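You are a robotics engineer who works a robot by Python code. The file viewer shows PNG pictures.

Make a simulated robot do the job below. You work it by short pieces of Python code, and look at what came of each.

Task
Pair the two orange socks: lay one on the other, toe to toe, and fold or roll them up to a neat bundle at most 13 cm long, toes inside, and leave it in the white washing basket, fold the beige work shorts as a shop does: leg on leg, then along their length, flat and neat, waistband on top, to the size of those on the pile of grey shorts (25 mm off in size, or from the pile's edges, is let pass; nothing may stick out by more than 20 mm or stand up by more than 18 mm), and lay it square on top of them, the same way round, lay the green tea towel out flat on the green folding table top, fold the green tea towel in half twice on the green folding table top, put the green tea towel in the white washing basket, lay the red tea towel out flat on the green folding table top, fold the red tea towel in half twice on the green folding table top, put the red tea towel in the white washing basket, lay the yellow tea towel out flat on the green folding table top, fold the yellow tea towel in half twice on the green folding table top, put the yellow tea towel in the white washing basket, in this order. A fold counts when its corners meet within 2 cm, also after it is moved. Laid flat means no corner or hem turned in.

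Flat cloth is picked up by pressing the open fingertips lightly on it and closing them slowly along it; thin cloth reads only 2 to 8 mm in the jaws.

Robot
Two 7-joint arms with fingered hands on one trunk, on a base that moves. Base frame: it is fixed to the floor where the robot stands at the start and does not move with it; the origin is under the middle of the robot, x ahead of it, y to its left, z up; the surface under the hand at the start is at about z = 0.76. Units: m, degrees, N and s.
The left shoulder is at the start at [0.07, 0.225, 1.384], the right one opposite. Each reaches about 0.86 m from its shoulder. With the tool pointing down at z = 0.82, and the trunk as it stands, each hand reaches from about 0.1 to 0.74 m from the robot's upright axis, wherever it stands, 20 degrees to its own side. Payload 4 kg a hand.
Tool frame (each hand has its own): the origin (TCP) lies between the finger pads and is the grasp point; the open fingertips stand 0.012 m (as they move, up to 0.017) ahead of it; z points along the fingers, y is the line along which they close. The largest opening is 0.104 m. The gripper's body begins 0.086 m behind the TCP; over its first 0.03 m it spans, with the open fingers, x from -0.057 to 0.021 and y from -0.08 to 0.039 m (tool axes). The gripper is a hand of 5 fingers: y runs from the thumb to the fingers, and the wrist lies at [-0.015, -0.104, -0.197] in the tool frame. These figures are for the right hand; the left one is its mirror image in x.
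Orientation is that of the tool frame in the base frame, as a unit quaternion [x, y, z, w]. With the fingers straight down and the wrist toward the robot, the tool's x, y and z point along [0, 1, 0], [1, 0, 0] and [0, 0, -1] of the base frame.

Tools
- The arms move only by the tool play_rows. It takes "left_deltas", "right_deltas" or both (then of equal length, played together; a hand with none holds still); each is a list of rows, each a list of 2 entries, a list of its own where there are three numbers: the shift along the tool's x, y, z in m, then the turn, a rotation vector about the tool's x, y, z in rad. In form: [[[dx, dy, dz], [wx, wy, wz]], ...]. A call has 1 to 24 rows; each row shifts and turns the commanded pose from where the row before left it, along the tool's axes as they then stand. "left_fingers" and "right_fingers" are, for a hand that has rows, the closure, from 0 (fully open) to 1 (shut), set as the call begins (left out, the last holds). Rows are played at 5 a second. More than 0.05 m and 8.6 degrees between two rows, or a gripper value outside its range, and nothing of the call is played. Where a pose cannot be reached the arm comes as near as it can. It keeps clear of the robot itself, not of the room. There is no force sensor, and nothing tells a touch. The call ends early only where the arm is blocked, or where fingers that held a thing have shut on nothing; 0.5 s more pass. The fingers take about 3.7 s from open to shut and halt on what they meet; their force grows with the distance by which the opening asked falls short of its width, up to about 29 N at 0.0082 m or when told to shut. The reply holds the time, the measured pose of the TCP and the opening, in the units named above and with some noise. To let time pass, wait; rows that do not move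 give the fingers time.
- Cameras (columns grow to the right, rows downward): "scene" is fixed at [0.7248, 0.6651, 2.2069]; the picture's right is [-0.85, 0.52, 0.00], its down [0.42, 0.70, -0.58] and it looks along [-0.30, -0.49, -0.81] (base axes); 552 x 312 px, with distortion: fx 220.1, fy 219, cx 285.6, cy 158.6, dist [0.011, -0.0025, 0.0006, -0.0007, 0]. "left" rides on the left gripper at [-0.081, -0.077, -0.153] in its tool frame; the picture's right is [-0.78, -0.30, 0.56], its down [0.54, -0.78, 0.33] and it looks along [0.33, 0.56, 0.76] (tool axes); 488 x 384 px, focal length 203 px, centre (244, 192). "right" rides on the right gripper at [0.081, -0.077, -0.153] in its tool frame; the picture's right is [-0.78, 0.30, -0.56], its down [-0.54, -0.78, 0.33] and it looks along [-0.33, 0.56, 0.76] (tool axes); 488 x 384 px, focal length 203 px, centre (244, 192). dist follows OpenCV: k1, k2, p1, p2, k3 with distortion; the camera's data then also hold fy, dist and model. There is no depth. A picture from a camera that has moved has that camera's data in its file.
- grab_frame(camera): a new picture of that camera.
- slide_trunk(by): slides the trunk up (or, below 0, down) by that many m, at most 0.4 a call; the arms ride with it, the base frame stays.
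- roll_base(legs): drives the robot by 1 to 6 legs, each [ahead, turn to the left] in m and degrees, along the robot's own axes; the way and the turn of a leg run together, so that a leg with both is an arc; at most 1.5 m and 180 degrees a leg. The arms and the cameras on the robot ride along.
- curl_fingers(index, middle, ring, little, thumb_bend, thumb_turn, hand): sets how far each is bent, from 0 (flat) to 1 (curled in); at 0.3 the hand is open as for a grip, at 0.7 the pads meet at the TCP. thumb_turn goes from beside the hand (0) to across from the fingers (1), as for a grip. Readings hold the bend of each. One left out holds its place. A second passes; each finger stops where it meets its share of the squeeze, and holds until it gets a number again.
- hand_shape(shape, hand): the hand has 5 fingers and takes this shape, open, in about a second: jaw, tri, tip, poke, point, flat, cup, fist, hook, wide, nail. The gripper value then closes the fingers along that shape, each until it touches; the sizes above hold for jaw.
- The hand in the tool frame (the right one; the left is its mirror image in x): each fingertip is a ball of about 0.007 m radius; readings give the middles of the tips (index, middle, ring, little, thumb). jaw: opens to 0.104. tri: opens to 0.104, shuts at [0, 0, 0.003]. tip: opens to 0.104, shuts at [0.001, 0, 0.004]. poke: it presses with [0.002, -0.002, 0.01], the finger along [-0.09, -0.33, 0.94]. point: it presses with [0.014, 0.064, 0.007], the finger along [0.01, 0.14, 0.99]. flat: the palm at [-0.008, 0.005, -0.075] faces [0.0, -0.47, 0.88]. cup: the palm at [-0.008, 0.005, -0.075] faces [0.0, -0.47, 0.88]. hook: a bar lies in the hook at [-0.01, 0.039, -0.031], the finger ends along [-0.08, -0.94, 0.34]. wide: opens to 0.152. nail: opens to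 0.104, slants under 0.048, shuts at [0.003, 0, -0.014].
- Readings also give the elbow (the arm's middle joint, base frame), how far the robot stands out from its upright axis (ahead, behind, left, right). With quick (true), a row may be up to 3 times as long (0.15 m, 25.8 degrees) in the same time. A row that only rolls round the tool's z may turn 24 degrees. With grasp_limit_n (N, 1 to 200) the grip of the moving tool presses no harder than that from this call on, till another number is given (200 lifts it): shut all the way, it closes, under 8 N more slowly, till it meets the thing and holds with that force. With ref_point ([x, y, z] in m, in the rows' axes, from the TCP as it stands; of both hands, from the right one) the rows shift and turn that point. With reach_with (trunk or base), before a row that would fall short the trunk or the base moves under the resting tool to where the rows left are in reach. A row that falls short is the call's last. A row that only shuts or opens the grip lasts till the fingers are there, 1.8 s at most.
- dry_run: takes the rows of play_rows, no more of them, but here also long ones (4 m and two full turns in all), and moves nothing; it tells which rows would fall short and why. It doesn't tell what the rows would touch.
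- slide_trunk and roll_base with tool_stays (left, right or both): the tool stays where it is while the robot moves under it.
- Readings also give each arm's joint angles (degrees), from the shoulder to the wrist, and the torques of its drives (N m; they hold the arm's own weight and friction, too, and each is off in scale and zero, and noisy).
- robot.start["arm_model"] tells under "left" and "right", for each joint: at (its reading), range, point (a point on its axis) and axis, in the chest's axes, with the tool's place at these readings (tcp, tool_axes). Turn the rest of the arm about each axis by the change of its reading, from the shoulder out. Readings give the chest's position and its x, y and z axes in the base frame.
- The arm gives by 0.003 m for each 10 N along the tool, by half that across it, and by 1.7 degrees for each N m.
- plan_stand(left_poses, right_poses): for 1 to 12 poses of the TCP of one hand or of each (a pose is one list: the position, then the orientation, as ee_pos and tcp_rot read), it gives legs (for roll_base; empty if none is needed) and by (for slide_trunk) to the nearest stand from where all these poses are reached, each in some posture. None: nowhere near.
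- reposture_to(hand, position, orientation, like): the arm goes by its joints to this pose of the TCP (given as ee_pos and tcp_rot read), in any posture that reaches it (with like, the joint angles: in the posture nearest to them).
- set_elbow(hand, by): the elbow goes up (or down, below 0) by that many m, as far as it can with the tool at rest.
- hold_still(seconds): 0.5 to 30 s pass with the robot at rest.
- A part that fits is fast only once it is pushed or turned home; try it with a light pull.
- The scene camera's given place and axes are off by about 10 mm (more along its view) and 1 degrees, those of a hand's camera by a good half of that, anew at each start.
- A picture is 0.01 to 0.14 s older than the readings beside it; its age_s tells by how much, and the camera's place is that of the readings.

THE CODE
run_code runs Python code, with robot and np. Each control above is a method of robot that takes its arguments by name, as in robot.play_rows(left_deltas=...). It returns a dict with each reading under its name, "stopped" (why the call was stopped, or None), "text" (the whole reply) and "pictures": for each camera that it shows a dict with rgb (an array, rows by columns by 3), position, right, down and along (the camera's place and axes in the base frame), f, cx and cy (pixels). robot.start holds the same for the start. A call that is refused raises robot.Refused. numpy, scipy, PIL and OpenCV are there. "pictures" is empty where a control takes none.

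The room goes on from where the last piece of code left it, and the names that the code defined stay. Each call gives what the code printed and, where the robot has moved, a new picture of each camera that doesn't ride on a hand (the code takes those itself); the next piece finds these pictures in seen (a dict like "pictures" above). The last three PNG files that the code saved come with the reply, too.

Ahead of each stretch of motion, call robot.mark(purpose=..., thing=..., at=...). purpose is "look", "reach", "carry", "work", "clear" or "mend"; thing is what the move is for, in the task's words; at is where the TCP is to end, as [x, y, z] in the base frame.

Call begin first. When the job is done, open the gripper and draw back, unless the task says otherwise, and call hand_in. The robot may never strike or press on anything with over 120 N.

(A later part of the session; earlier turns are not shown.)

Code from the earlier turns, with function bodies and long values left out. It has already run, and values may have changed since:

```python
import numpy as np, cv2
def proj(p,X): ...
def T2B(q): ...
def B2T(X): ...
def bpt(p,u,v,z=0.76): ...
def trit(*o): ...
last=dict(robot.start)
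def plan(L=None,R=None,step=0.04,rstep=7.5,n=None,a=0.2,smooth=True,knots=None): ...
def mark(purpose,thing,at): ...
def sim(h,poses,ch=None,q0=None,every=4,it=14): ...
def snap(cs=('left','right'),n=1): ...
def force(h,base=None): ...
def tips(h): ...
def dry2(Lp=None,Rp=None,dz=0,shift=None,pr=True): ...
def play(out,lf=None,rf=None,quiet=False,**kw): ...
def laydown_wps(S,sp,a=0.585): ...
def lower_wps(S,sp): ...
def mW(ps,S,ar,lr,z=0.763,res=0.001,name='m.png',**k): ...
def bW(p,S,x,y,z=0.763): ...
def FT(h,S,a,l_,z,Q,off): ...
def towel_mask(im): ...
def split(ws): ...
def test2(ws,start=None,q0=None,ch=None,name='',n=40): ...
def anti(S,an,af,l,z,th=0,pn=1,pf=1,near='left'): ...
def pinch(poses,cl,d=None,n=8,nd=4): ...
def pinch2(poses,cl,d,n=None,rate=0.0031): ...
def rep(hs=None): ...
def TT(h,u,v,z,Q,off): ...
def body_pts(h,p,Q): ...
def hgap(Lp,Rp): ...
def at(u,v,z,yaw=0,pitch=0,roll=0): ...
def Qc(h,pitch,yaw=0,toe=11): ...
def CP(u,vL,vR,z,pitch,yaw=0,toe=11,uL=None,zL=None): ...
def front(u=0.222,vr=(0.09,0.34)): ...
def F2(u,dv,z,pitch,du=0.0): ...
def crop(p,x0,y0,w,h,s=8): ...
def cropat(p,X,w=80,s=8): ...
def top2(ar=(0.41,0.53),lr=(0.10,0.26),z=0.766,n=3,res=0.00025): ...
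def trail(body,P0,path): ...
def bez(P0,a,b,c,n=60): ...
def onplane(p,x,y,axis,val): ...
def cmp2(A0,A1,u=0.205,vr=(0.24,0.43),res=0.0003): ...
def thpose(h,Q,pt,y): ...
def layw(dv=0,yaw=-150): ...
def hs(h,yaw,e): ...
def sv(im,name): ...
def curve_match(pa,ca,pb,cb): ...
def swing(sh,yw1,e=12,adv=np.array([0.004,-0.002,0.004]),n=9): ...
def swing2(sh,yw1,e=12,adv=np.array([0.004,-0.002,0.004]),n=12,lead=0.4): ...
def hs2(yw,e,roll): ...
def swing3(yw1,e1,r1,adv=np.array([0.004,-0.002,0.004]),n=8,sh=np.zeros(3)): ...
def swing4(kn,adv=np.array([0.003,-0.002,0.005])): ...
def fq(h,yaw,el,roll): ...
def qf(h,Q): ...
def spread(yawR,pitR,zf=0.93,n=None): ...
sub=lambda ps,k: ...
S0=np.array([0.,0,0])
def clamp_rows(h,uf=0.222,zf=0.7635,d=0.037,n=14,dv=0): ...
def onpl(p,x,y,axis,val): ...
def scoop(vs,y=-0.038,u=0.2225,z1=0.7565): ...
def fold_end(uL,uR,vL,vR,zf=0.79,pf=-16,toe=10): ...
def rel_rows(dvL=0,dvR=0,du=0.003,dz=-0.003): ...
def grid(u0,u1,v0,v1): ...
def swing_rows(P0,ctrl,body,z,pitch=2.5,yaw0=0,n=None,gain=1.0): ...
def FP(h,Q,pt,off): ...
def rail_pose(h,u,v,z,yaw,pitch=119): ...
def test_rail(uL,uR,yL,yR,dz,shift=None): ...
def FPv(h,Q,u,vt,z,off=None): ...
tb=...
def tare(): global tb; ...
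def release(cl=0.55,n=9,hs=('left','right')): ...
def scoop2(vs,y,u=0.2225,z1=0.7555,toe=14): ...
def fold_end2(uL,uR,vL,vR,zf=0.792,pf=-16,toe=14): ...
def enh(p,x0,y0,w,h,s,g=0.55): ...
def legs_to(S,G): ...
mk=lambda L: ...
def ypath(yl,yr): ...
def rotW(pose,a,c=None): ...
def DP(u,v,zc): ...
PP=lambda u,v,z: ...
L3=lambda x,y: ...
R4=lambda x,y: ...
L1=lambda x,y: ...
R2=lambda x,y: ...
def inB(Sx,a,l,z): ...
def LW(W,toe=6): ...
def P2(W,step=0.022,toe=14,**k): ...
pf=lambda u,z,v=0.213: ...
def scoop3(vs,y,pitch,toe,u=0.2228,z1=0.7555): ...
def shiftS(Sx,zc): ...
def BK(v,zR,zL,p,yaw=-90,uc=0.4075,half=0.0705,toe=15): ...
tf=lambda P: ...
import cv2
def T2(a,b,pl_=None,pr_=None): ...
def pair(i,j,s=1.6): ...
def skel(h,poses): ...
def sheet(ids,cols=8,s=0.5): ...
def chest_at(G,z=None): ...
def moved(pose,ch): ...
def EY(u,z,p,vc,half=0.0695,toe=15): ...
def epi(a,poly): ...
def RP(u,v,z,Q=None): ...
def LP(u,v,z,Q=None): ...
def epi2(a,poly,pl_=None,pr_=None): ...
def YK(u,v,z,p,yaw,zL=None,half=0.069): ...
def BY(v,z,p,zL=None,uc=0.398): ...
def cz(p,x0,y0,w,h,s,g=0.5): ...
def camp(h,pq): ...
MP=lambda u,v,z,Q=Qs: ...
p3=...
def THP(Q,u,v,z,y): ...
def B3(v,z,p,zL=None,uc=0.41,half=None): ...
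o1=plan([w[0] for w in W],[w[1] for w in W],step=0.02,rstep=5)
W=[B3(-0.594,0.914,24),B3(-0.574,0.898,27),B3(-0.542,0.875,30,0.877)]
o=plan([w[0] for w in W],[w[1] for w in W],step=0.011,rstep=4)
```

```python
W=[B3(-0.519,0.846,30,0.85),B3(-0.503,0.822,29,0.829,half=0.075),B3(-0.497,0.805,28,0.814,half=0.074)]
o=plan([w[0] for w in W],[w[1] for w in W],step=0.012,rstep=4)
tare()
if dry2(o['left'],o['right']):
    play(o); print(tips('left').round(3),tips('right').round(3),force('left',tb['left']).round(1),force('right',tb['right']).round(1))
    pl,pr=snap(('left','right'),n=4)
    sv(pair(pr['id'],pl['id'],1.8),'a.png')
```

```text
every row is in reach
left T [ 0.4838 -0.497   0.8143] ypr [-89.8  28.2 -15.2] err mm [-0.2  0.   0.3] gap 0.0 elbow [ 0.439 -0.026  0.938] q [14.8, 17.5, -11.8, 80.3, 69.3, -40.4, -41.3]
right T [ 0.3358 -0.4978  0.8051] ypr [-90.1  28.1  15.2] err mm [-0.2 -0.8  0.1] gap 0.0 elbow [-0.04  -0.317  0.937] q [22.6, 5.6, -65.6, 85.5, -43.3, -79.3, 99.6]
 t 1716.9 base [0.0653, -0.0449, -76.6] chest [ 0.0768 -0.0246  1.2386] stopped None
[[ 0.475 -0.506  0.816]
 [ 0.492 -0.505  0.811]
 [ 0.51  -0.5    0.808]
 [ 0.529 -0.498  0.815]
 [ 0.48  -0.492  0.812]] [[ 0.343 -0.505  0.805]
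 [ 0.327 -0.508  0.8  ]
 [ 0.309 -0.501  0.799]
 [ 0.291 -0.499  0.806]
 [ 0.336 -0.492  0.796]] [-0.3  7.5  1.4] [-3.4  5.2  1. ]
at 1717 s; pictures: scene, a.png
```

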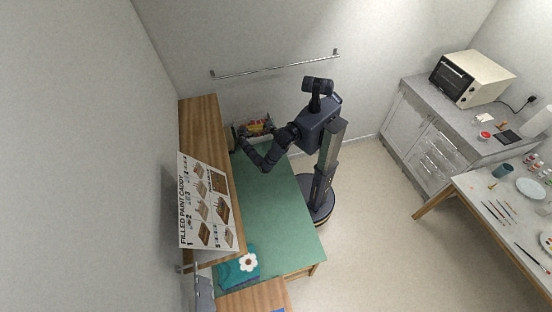

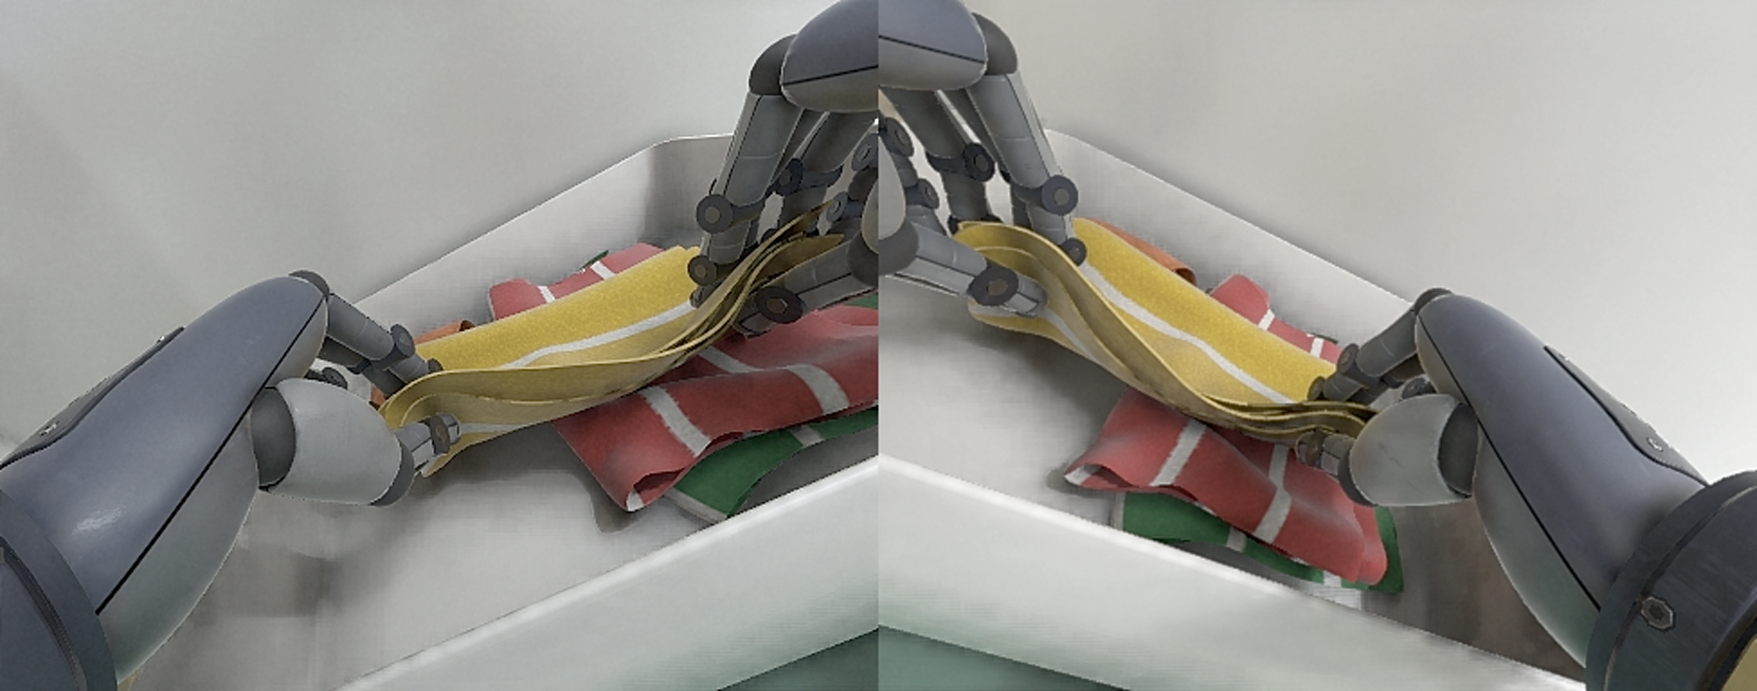

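```python
W=[B3(-0.491,0.806,25,0.815,half=0.074),B3(-0.483,0.808,20,0.816,half=0.074),B3(-0.476,0.814,12,0.821,half=0.074)]
o=plan([w[0] for w in W],[w[1] for w in W],n=10)
if dry2(o['left'],o['right']):
    mark('clear','yellow tea towel',[0.32,-0.49,0.90])
    try: play(o,lf=0.7,rf=0.7)
    except RuntimeError as e: print(e)
    print(tips('left').round(3),tips('right').round(3),force('left',tb['left']).round(1),force('right',tb['right']).round(1))
    pl,pr=snap(('left','right'),n=4)
    sv(pair(pr['id'],pl['id'],1.8),'a.png')
```

```text
every row is in reach
left T [ 0.4837 -0.4761  0.8204] ypr [-90.2  11.9 -14.9] err mm [-0.3 -0.1 -0.6] gap 0.032 elbow [ 0.463 -0.039  0.952] q [19.4, 20.5, -15.5, 85.1, 52.6, -55.7, -18.2]
right T [ 0.3361 -0.4762  0.8146] ypr [-90.   12.1  15. ] err mm [ 0.1 -0.2  0.6] gap 0.031 elbow [-0.037 -0.314  0.936] q [22.0, 4.6, -58.1, 93.1, -26.9, -83.1, 89.3]
 t 1719.6 base [0.0653, -0.0449, -76.6] chest [ 0.0768 -0.0248  1.2386] stopped None
[[ 0.478 -0.499  0.823]
 [ 0.493 -0.498  0.819]
 [ 0.509 -0.499  0.818]
 [ 0.527 -0.501  0.826]
 [ 0.483 -0.453  0.812]] [[ 0.343 -0.5    0.817]
 [ 0.327 -0.5    0.813]
 [ 0.31  -0.5    0.813]
 [ 0.291 -0.501  0.82 ]
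 [ 0.337 -0.453  0.806]] [0.2 4.7 0.8] [-2.   3.7  0.2]
at 1720 s; pictures: scene, a.png
```

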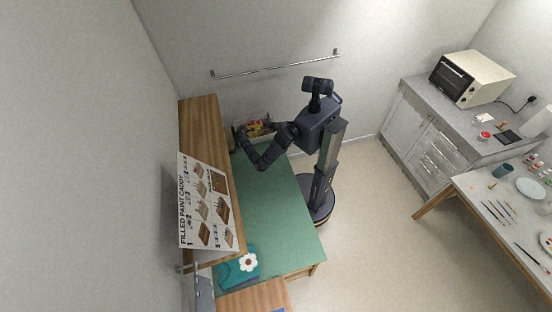

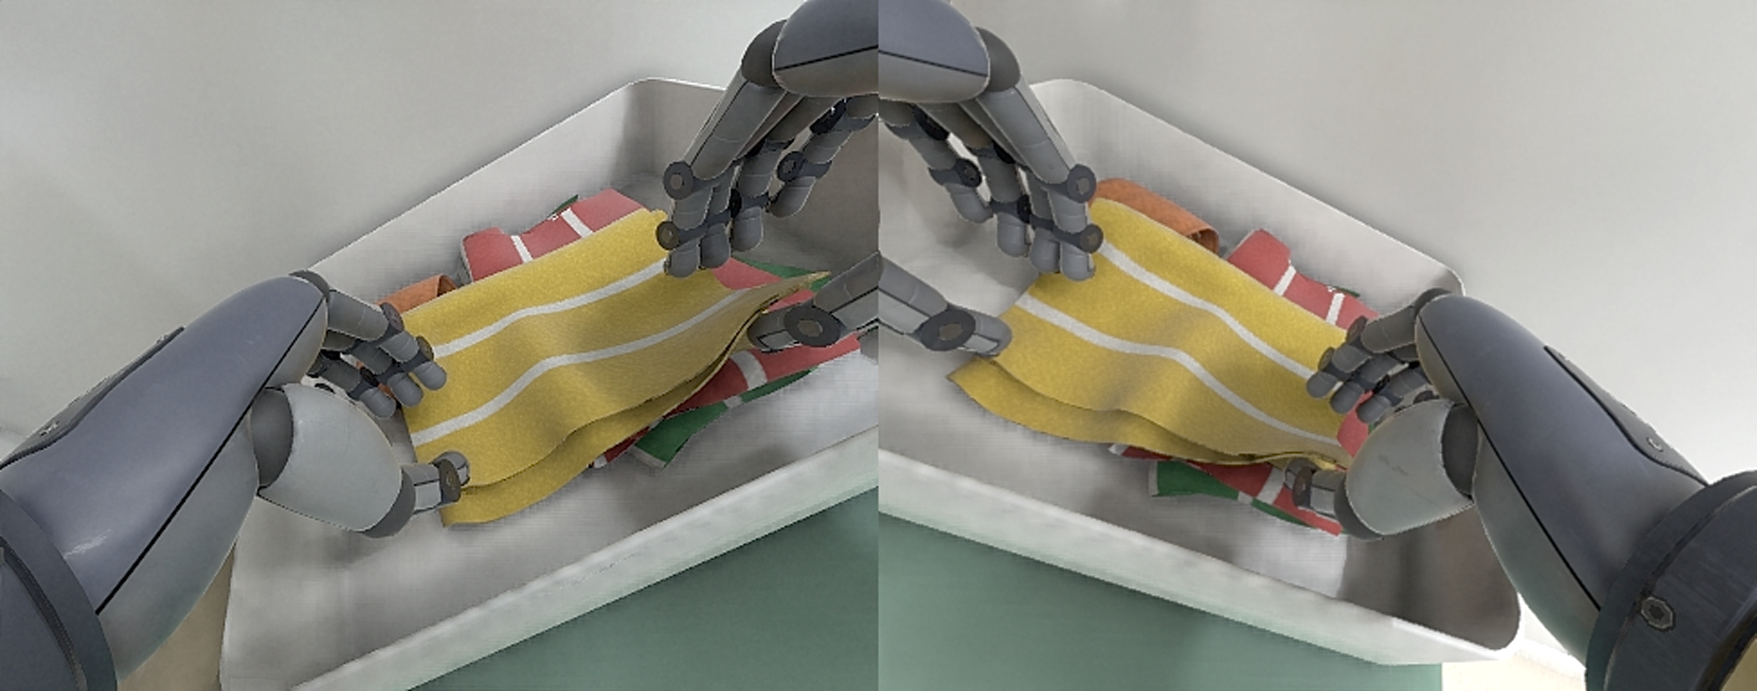

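```python
W=[B3(-0.468,0.813,4,0.826,half=0.074),B3(-0.462,0.815,-4,0.835,half=0.074)]
o=plan([w[0] for w in W],[w[1] for w in W],n=5)
if dry2(o['left'],o['right']):
    play(o,quiet=True); print(tips('right').round(3),force('right',tb['right']).round(1))
    pl,pr=snap(('left','right'),n=4)
    sv(pair(pr['id'],pl['id'],1.8),'a.png')
```

```text
every row is in reach
[[ 0.343 -0.486  0.812]
 [ 0.327 -0.485  0.807]
 [ 0.31  -0.485  0.807]
 [ 0.291 -0.487  0.814]
 [ 0.337 -0.438  0.814]] [-1.3  3.4  0.7]
at 1721 s; pictures: scene, a.png
```

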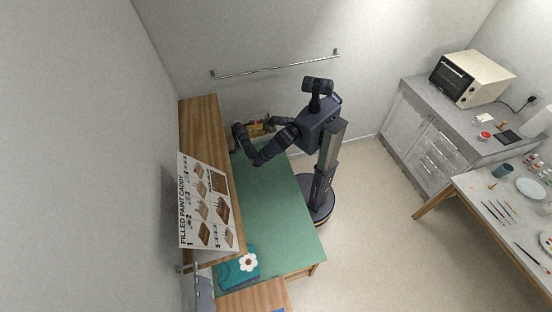

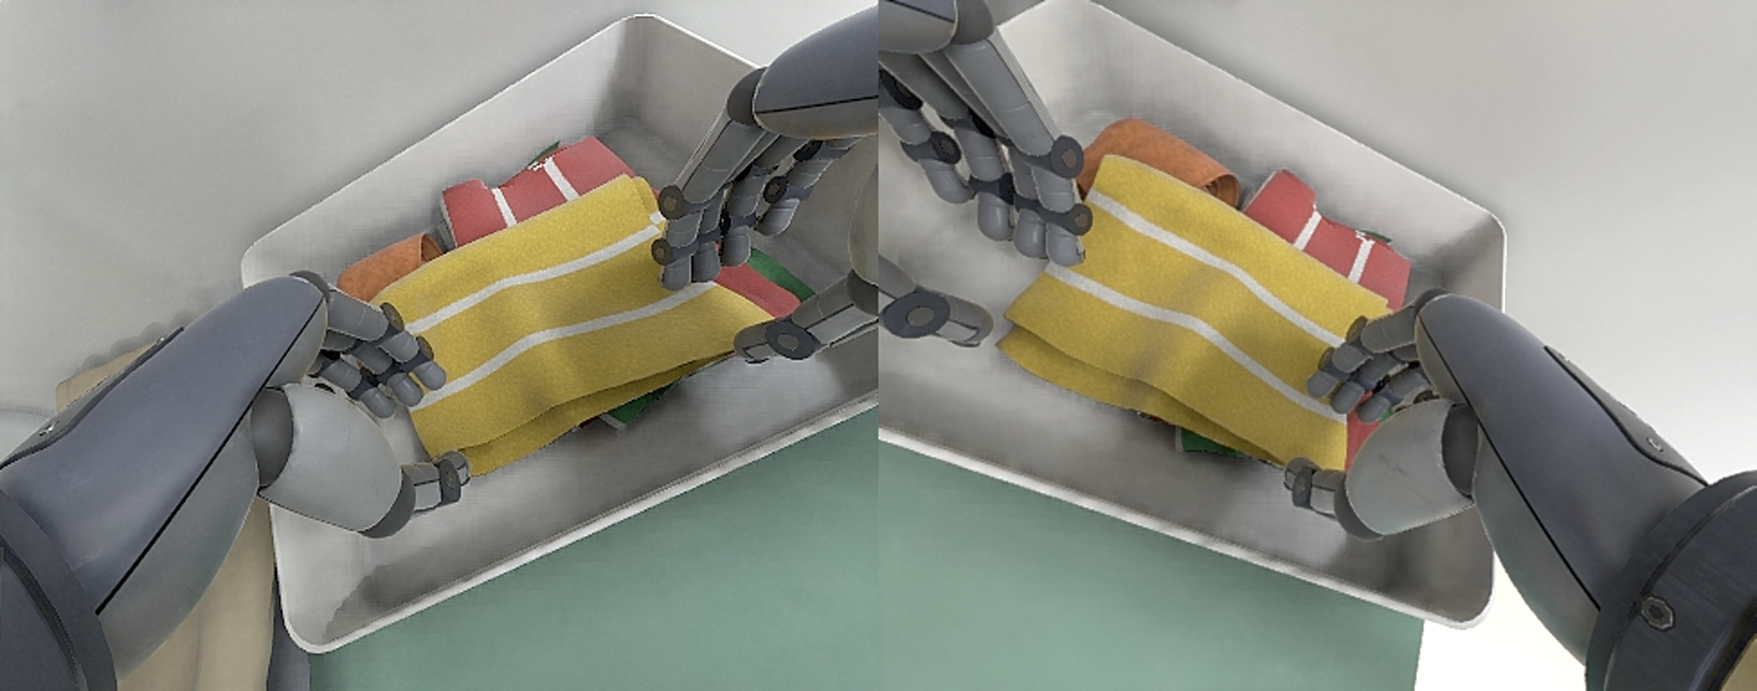

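```python
WL=[B3(-0.464,0.86,-4,0.865,half=0.074)[0],(np.array([0.47,-0.475,0.885]),Qc('left',-8,-90,12))]
WR=[B3(-0.463,0.855,-4,half=0.074)[1],(np.array([0.29,-0.47,0.885]),Qc('right',-3,-90,22)),(np.array([0.225,-0.485,0.875]),Qc('right',0,-90,30))]
o=plan(WL,WR,step=0.02,rstep=5)
if dry2(o['left'],o['right']):
    play(o)
    pl,pr=snap(('left','right'),n=12); print(B2T(pl['position']),B2T(pr['position']))
    sv(pair(pr['id'],pl['id'],1.8),'a.png')
    mW([pl,pr],S0,(0.25,0.57),(-0.67,-0.41),0.785,0.0004,'m.png')
    a=proj(pl,T2B([0.315,-0.48,0.785])); b=proj(pr,T2B([0.315,-0.48,0.785])); print(a,b)
    sv(np.hstack([cz(pl,int(a[0])-45,int(a[1])-55,85,95,10,0.65),cz(pr,int(b[0])-45,int(b[1])-55,85,95,10,0.65)]),'b.png')
```

```text
every row is in reach
left T [ 0.4702 -0.4749  0.8851] ypr [-90.1  -8.  -12.1] err mm [0.2 0.1 0.1] gap 0.032 elbow [ 0.489 -0.105  0.99 ] q [34.5, 19.7, -23.5, 86.8, 43.3, -82.9, 1.2]
right T [ 0.2253 -0.4854  0.8753] ypr [-89.9  -0.1  30.1] err mm [ 0.3 -0.4  0.3] gap 0.031 elbow [-0.173 -0.311  0.942] q [10.1, 25.4, -39.9, 122.7, -3.3, -76.8, 86.0]
 t 1724.1 base [0.0653, -0.0449, -76.6] chest [ 0.0767 -0.0247  1.2381] stopped None
[ 0.4217 -0.4276  1.0493] [ 0.22   -0.4136  1.0497]
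[385.8274 186.8929] [169.6059 244.702 ]
at 1724 s; pictures: scene, a.png, m.png, b.png
```

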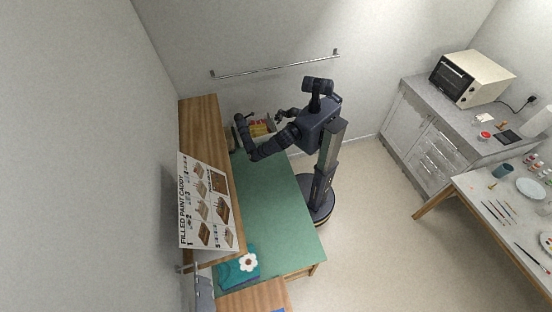

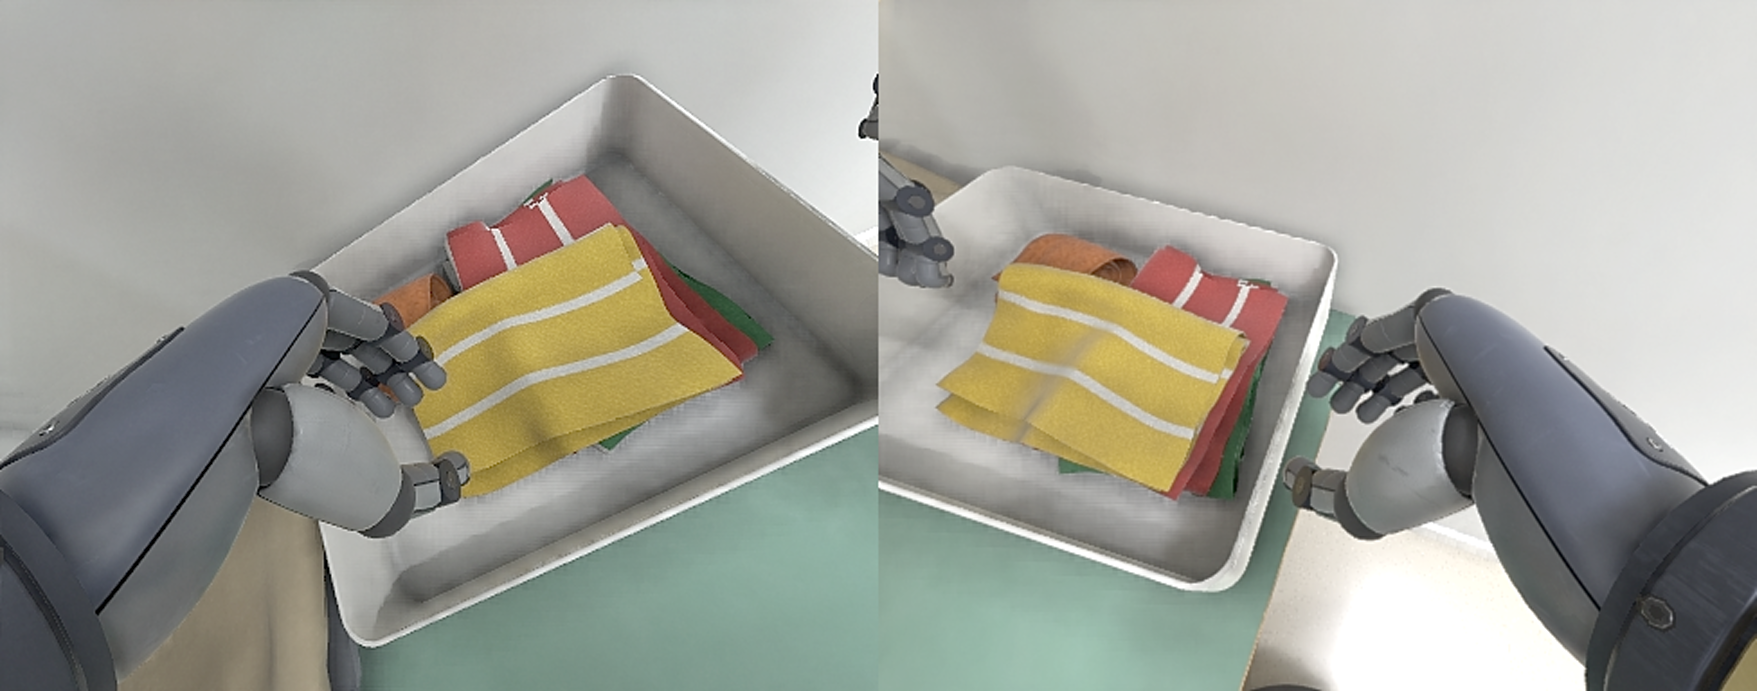

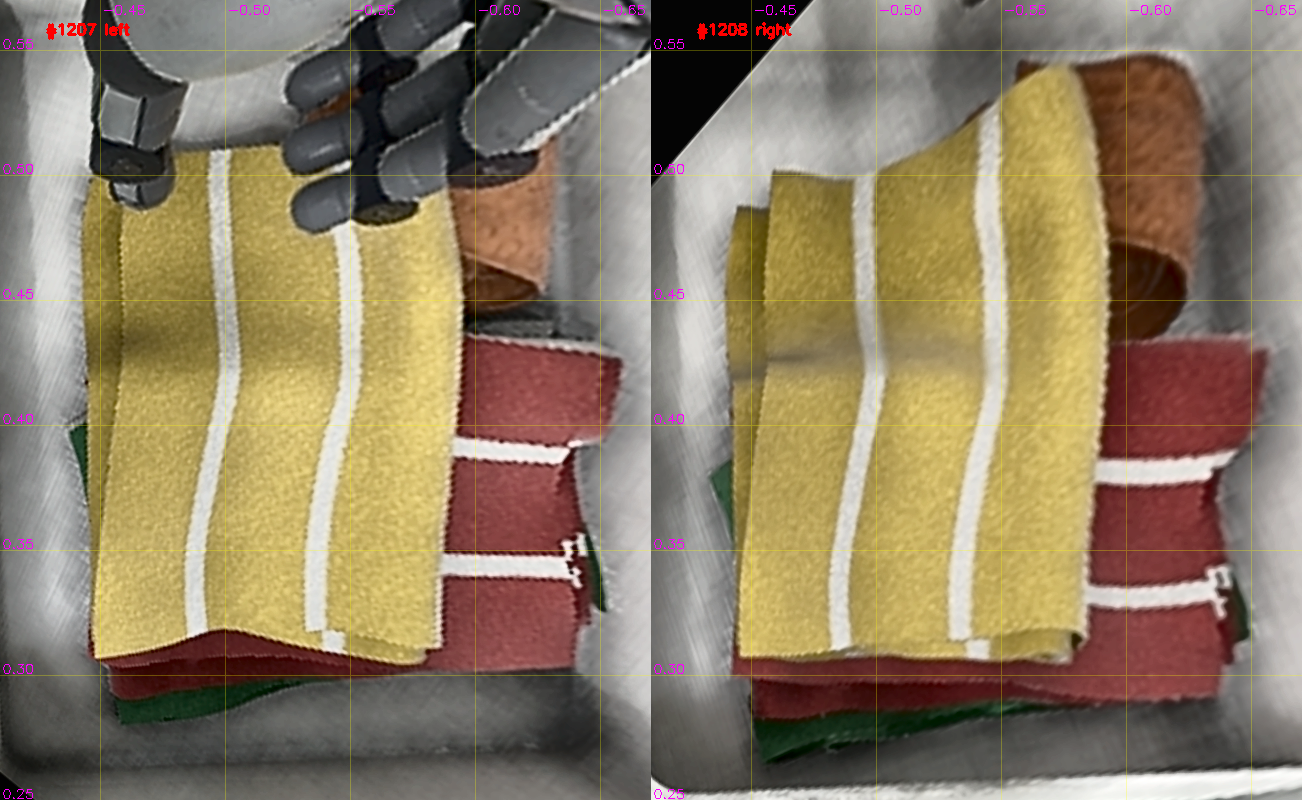

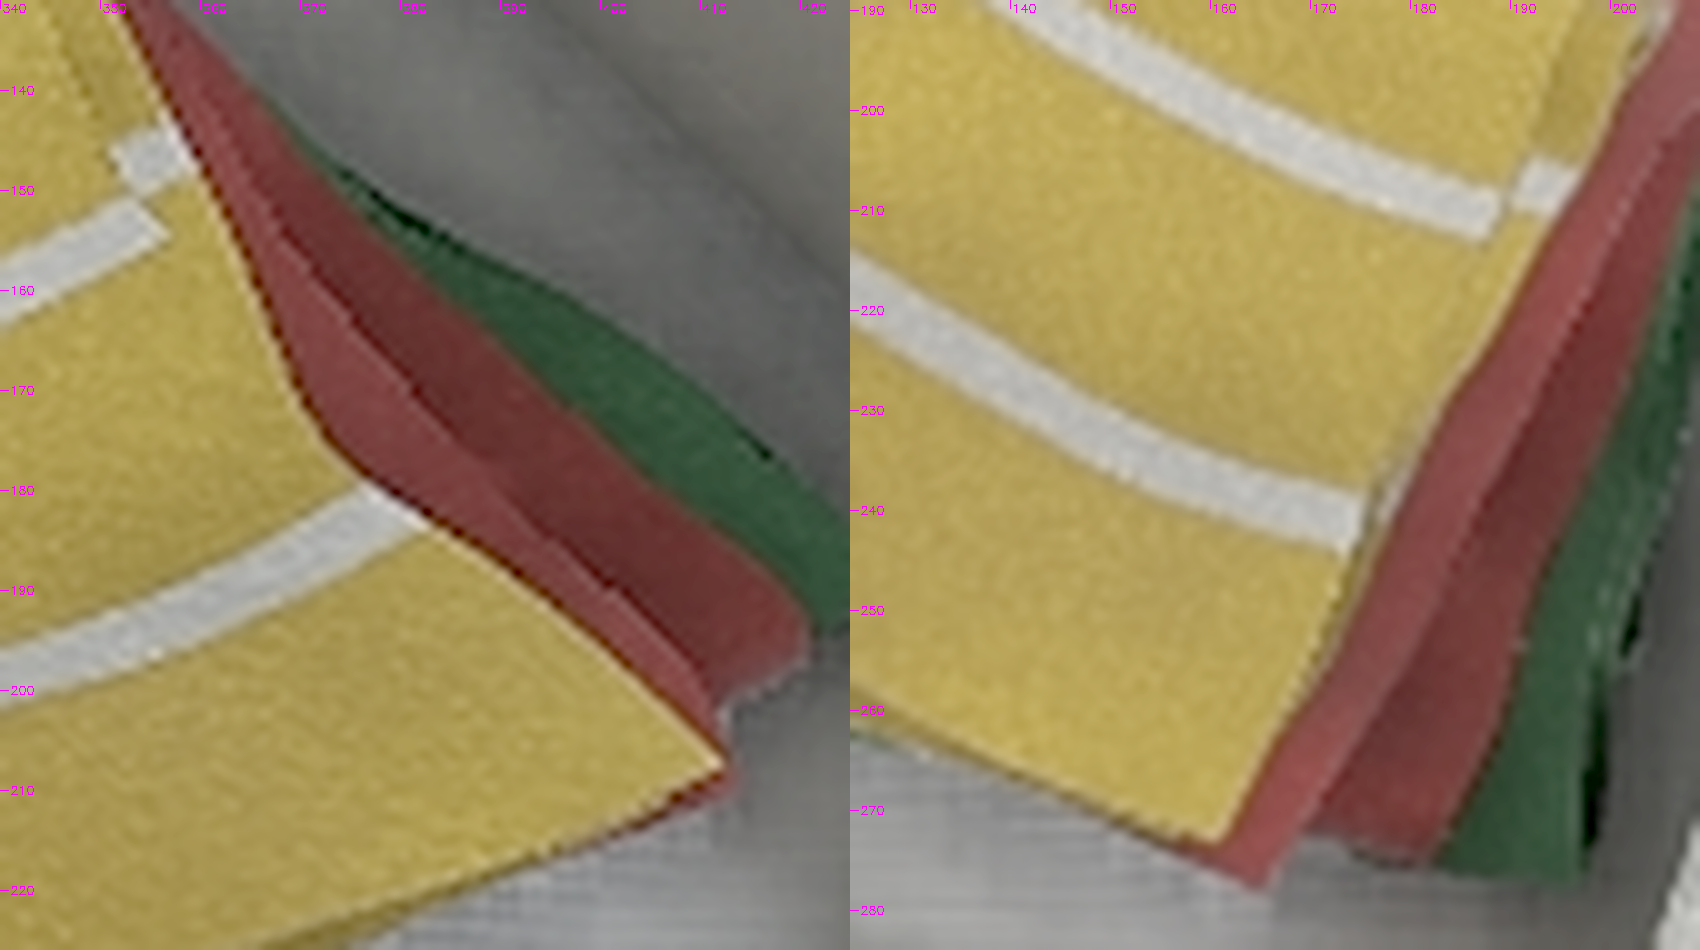

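```python
prS=pr; plS=pl
WL=[(np.array([0.455,-0.455,0.925]),Qc('left',-6,-88,12)),(np.array([0.40,-0.36,0.96]),Qc('left',5,-78,12))]
WR=[(np.array([0.22,-0.475,0.915]),Qc('right',1,-90,26)),(np.array([0.215,-0.43,0.955]),Qc('right',8,-85,20))]
o=plan(WL,WR,step=0.018,rstep=5)
print(len(o['left']),hgap(o['left'],o['right'])); sim('left',o['left']); sim('right',o['right'])
if dry2(o['left'],o['right']):
    mark('clear','yellow tea towel',WR[-1][0])
    play(o,lf=0.0,rf=0.0)
    pl,pr=snap(('left','right'),n=12); sc=snap(('scene',),n=6)[0]
    print(B2T(pl['position']),B2T(pr['position']),last['left_finger_gap'],last['right_finger_gap'])
    sv(pair(pr['id'],pl['id'],1.8),'a.png')
    mW([pl,pr],S0,(0.25,0.57),(-0.67,-0.41),0.78,0.0004,'m.png')
    sv(cv2.resize(sc['rgb'],None,fx=3,fy=3,interpolation=cv2.INTER_CUBIC),'s.png')
```

```text
13 0.07503501275992791
0 [ 0.47 -0.47  0.89] [-90.  -8. -12.] err 0.000 [ 35.  21. -26.  88.  45. -82.   3.] elb [ 0.5 -0.1  1. ] wr [ 0.52 -0.4   1.09]
4 [ 0.45 -0.45  0.93] [-87.  -5. -12.] err 0.000 [ 36.  31. -32. 101.  49. -80.  17.] elb [ 0.53 -0.07  1.01] wr [ 0.5  -0.36  1.13]
8 [ 0.42 -0.4   0.95] [-82.   1. -12.] err 0.000 [ 31.  41. -36. 120.  45. -76.  35.] elb [ 0.56 -0.02  1.03] wr [ 0.46 -0.29  1.14]
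12 [ 0.4  -0.36  0.96] [-78.   5. -12.] err 0.000 [ 26.  48. -38. 133.  37. -73.  47.] elb [0.57 0.03 1.04] wr [ 0.43 -0.23  1.14]
0 [ 0.22 -0.48  0.88] [-90.   0.  30.] err 0.000 [ 10.  25. -40. 123.  -4. -77.  85.] elb [-0.17 -0.31  0.94] wr [ 0.11 -0.38  1.04]
4 [ 0.22 -0.48  0.91] [-90.   1.  27.] err 0.000 [ 12.  22. -39. 128.  -4. -88.  81.] elb [-0.15 -0.32  0.94] wr [ 0.12 -0.37  1.08]
8 [ 0.22 -0.45  0.94] [-87.   5.  23.] err 0.000 [ 13.  19. -41. 133. -10. -96.  75.] elb [-0.14 -0.31  0.93] wr [ 0.12 -0.34  1.11]
12 [ 0.22 -0.43  0.96] [-85.   8.  20.] err 0.000 [  9.  13. -42. 137. -19. -99.  65.] elb [-0.11 -0.28  0.92] wr [ 0.12 -0.31  1.12]
   every row is in reach
left T [ 0.3998 -0.3601  0.9598] ypr [-77.9   5.3 -12. ] err mm [-0.2 -0.1 -0.2] gap 0.1018 elbow [0.467 0.012 0.948] q [11.4, 25.6, -16.2, 133.0, 30.8, -87.7, 24.9]
right T [ 0.2152 -0.4298  0.9556] ypr [-85.1   8.   20.1] err mm [0.2 0.2 0.6] gap 0.0954 elbow [-0.133 -0.337  0.945] q [18.3, 21.3, -50.6, 137.3, -12.1, -102.8, 78.2]
 t 1727.1 base [0.0653, -0.0449, -76.6] chest [ 0.0767 -0.0246  1.2382] stopped None
[ 0.3346 -0.2886  1.1086] [ 0.2325 -0.3326  1.1162] 0.1018 0.0954
at 1729 s; pictures: scene, a.png, m.png, s.png
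```

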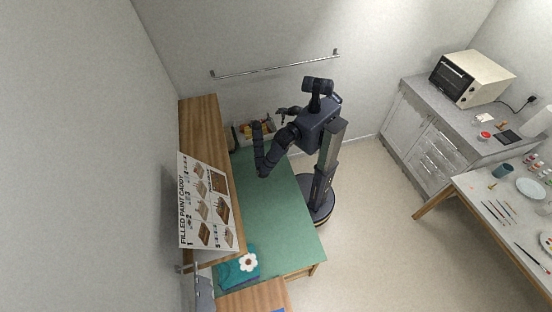

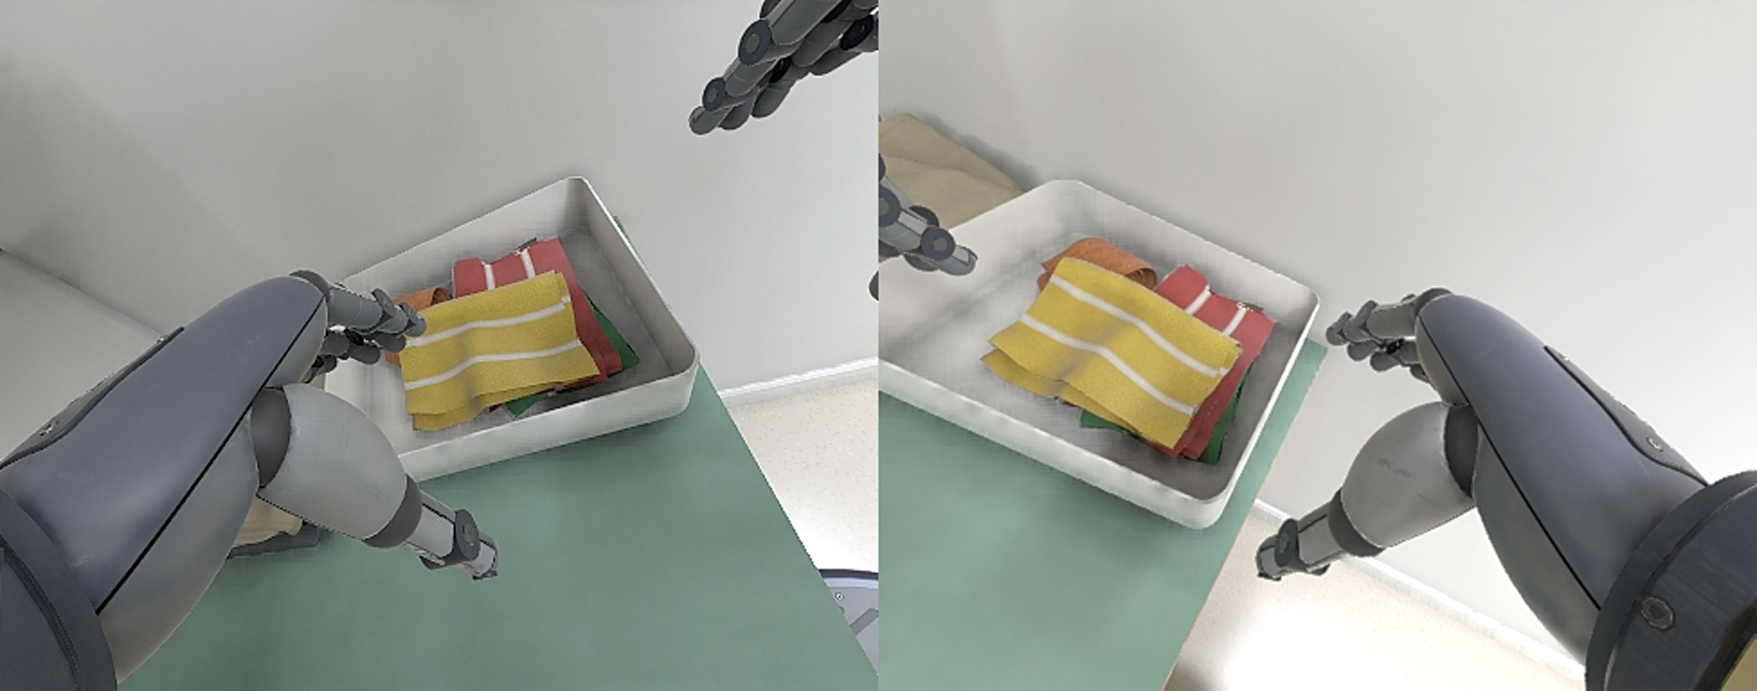

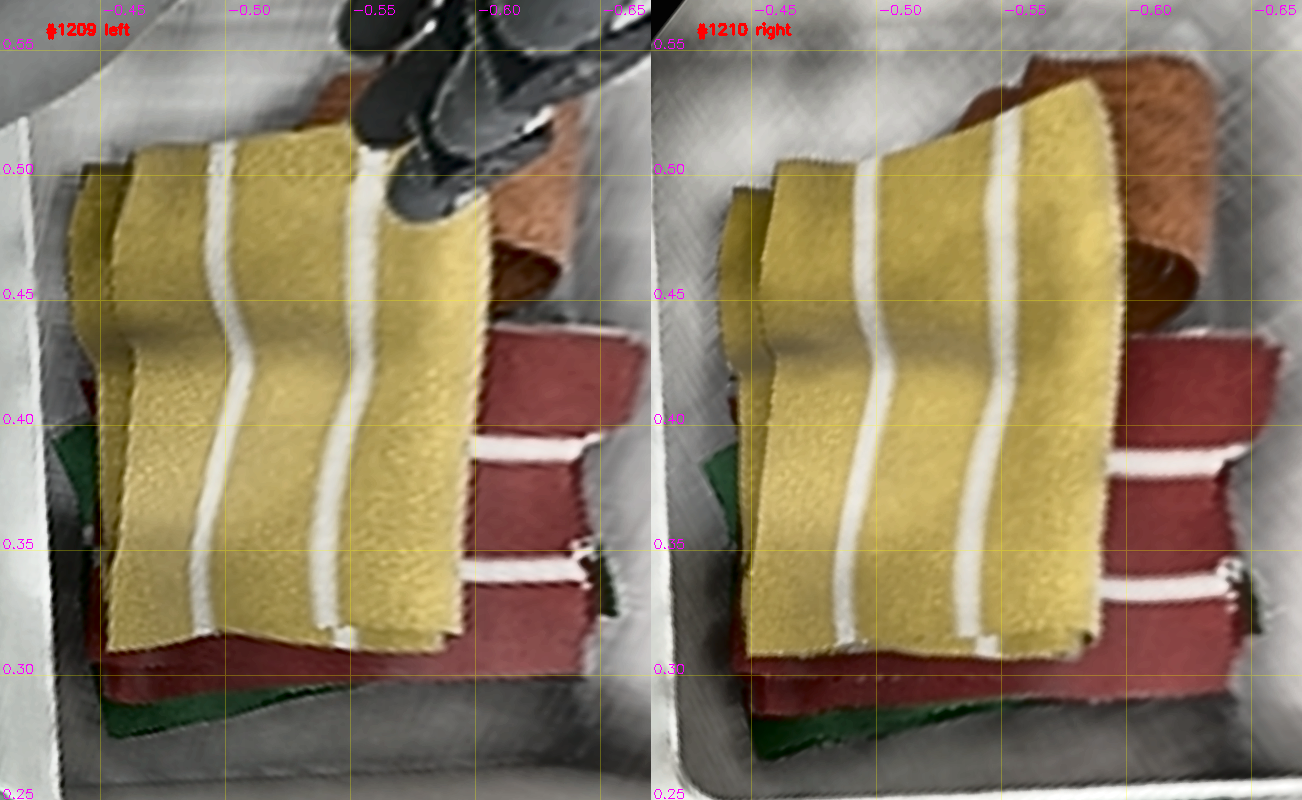

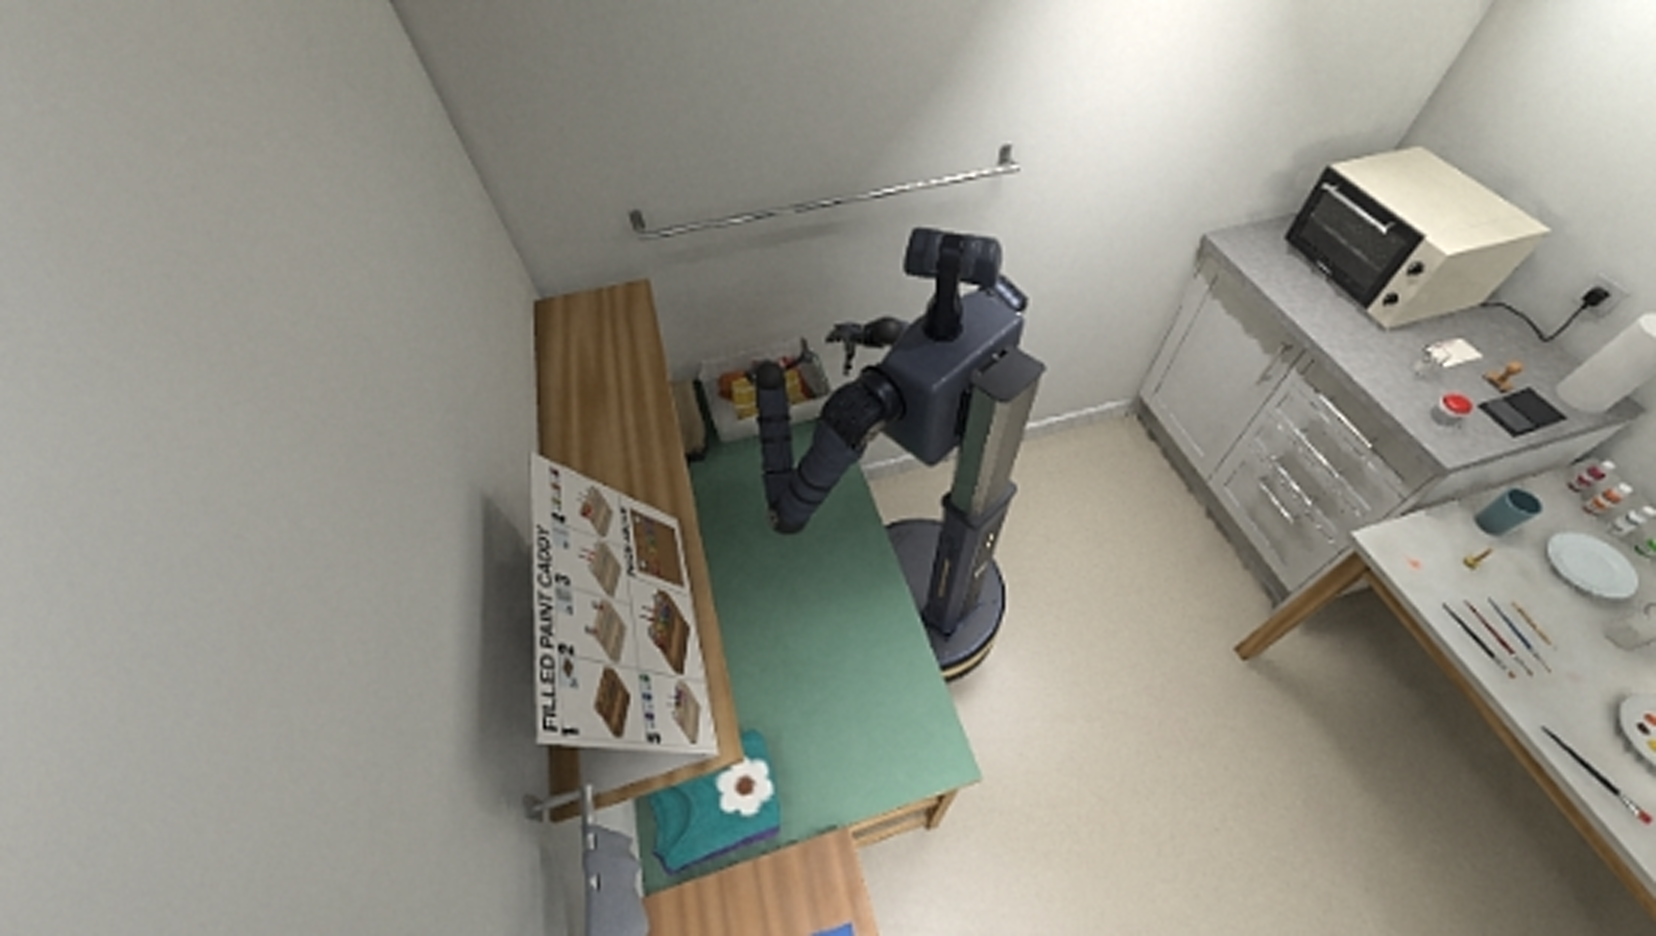

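```python
def zc(p,X,w=44,s=12,g=0.65):
    x,y=proj(p,T2B(X)); x0=int(np.clip(x-w/2,0,488-w)); y0=int(np.clip(y-w/2,0,384-w)); return cz(p,x0,y0,w,w,s,g)
sv(np.hstack([zc(p,[0.50,-0.452,0.772]) for p in (pl,pr,prS)]),'a.png')
sv(np.vstack([np.hstack([zc(p,[0.318,-0.645,0.776],g=0.5) for p in ps]) for ps in ((p3,plS,prS),)]),'b.png')
sv(np.hstack([zc(p,[0.312,-0.47,0.783],w=50,s=11) for p in (pl,pr,prS)]),'c.png')
```

```text
at 1729 s; pictures: a.png, b.png, c.png
```

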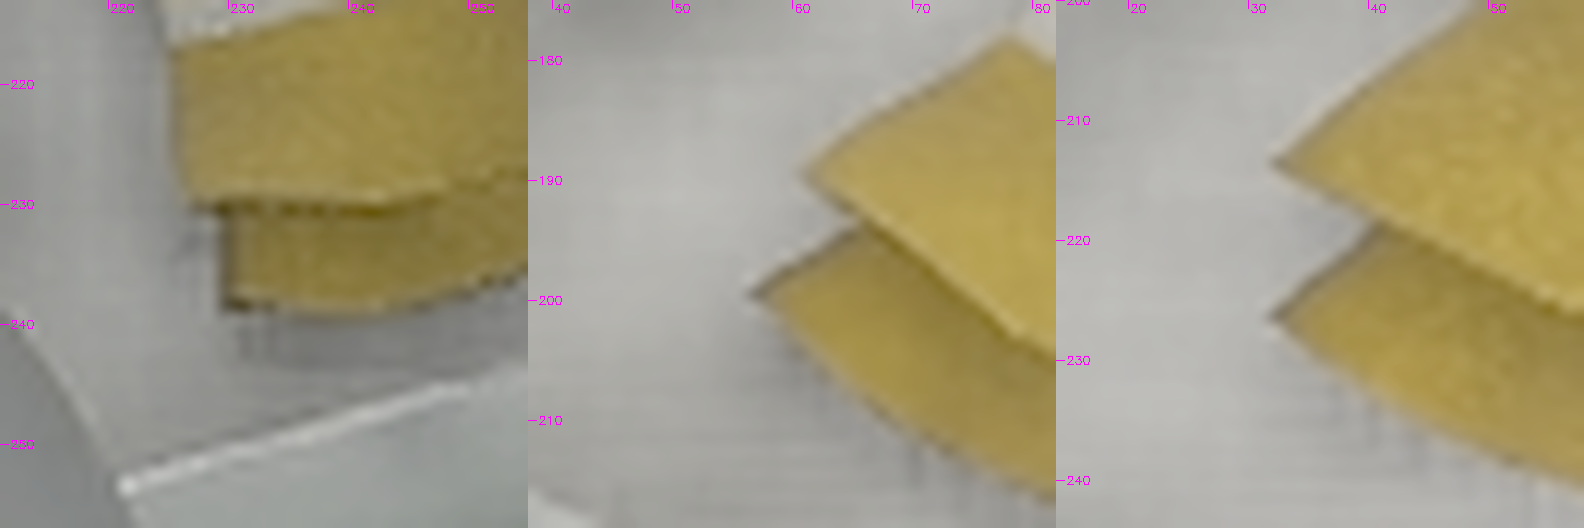

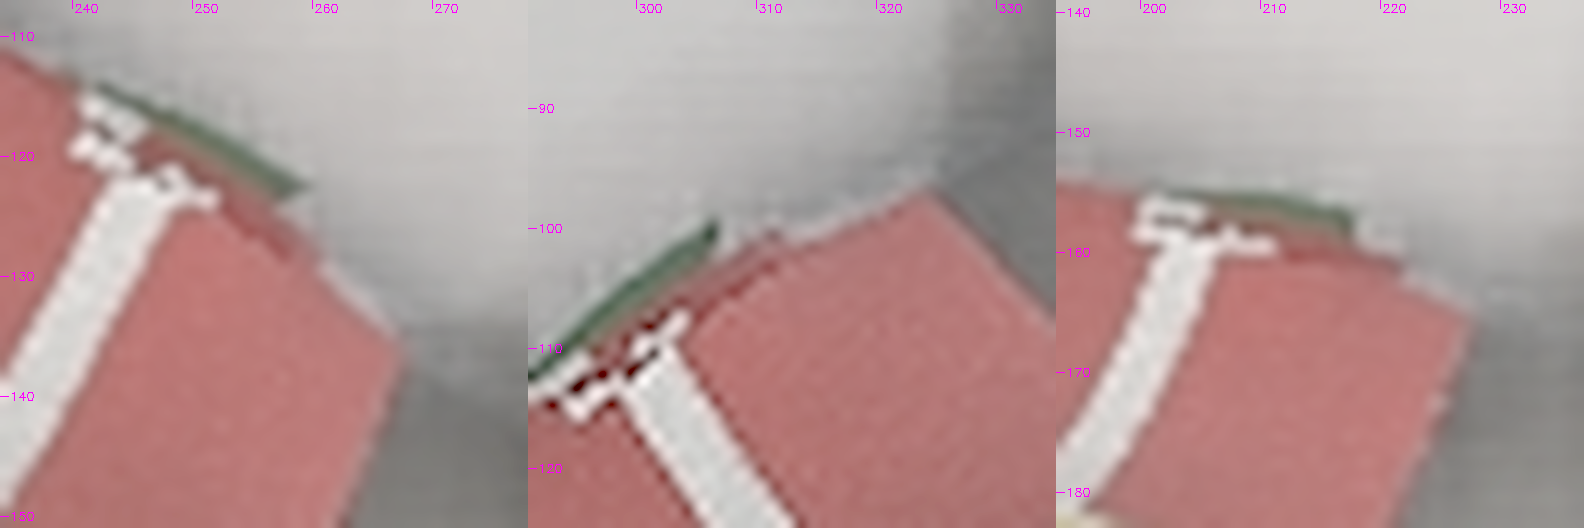

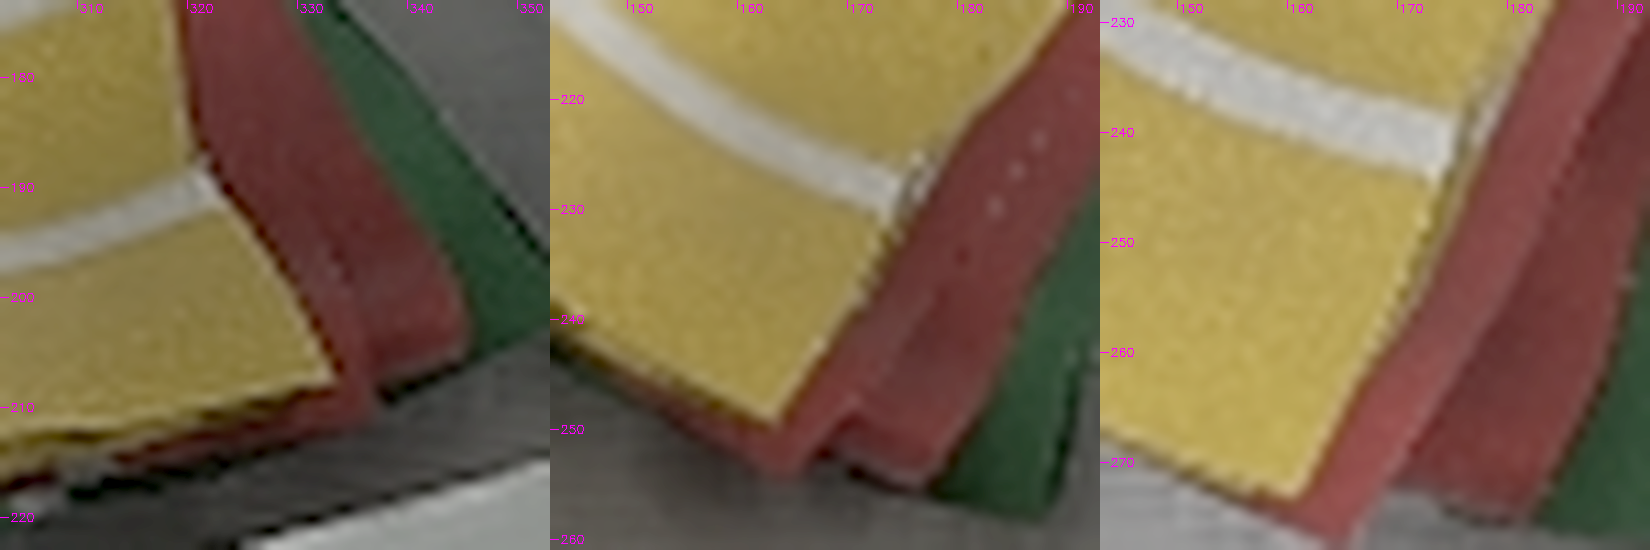

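```python
U,e1=trit((pl,226.5,230),(pr,60.8,189.5),(prS,32,213.5)); Lw,e2=trit((pl,229.5,238.5),(pr,56.5,199.5),(prS,31.8,226.3))
print(U.round(4),Lw.round(4),np.round(e1,4),np.round(e2,4),'yellow tails',np.linalg.norm(U-Lw).round(4))
for nm,a,b in [('top',(324.7,96.3),(228,165.7)),('low',(311.5,100),(222,160.8))]:
    print(nm,*T2(a,b,plS,prS),bpt(plS,*a,0.774).round(4),bpt(prS,*b,0.774).round(4))
print('stripe ends',[bpt(plS,x,y,0.774).round(4) for x,y in [(300.5,111.3),(302.7,108.3),(295.8,114),(294.3,111.5)]])
print('p3',[bpt(p3,x,y,0.774).round(4) for x,y in [(268,136),(261,128.3),(246.5,123.3),(250.3,123),(242,119.5),(243.3,116.5)]])
a,_=trit((pl,336.5,211),(pr,164.5,254.3),(prS,165.3,277.7)); b,_=trit((pl,345.5,204.5),(pr,177,255),(prS,182,275.3)); print('red tails',a.round(4),b.round(4),np.linalg.norm(a-b).round(4))
```

```text
[ 0.5072 -0.4609  0.7808] [ 0.5087 -0.4486  0.7654] [0.0028 0.002  0.0013] [0.0033 0.0019 0.0018] yellow tails 0.0198
top [ 0.2957 -0.6509  0.7694] [0.0012 0.0012] [ 0.2974 -0.6487  0.774 ] [ 0.2943 -0.6456  0.774 ]
low [ 0.3121 -0.6634  0.7628] [0.0009 0.0009] [ 0.3161 -0.6554  0.774 ] [ 0.3084 -0.6525  0.774 ]
stripe ends [array([ 0.3397, -0.6467,  0.774 ]), array([ 0.3343, -0.6497,  0.774 ]), array([ 0.3479, -0.6466,  0.774 ]), array([ 0.3476, -0.6525,  0.774 ])]
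p3 [array([ 0.2949, -0.6493,  0.774 ]), array([ 0.3114, -0.6537,  0.774 ]), array([ 0.3362, -0.6448,  0.774 ]), array([ 0.3311, -0.6497,  0.774 ]), array([ 0.3453, -0.6457,  0.774 ]), array([ 0.3459, -0.652 ,  0.774 ])]
red tails [ 0.3045 -0.4456  0.7738] [ 0.2874 -0.455   0.7696] 0.0199
at 1729 s; pictures: none, as the robot has not moved
```

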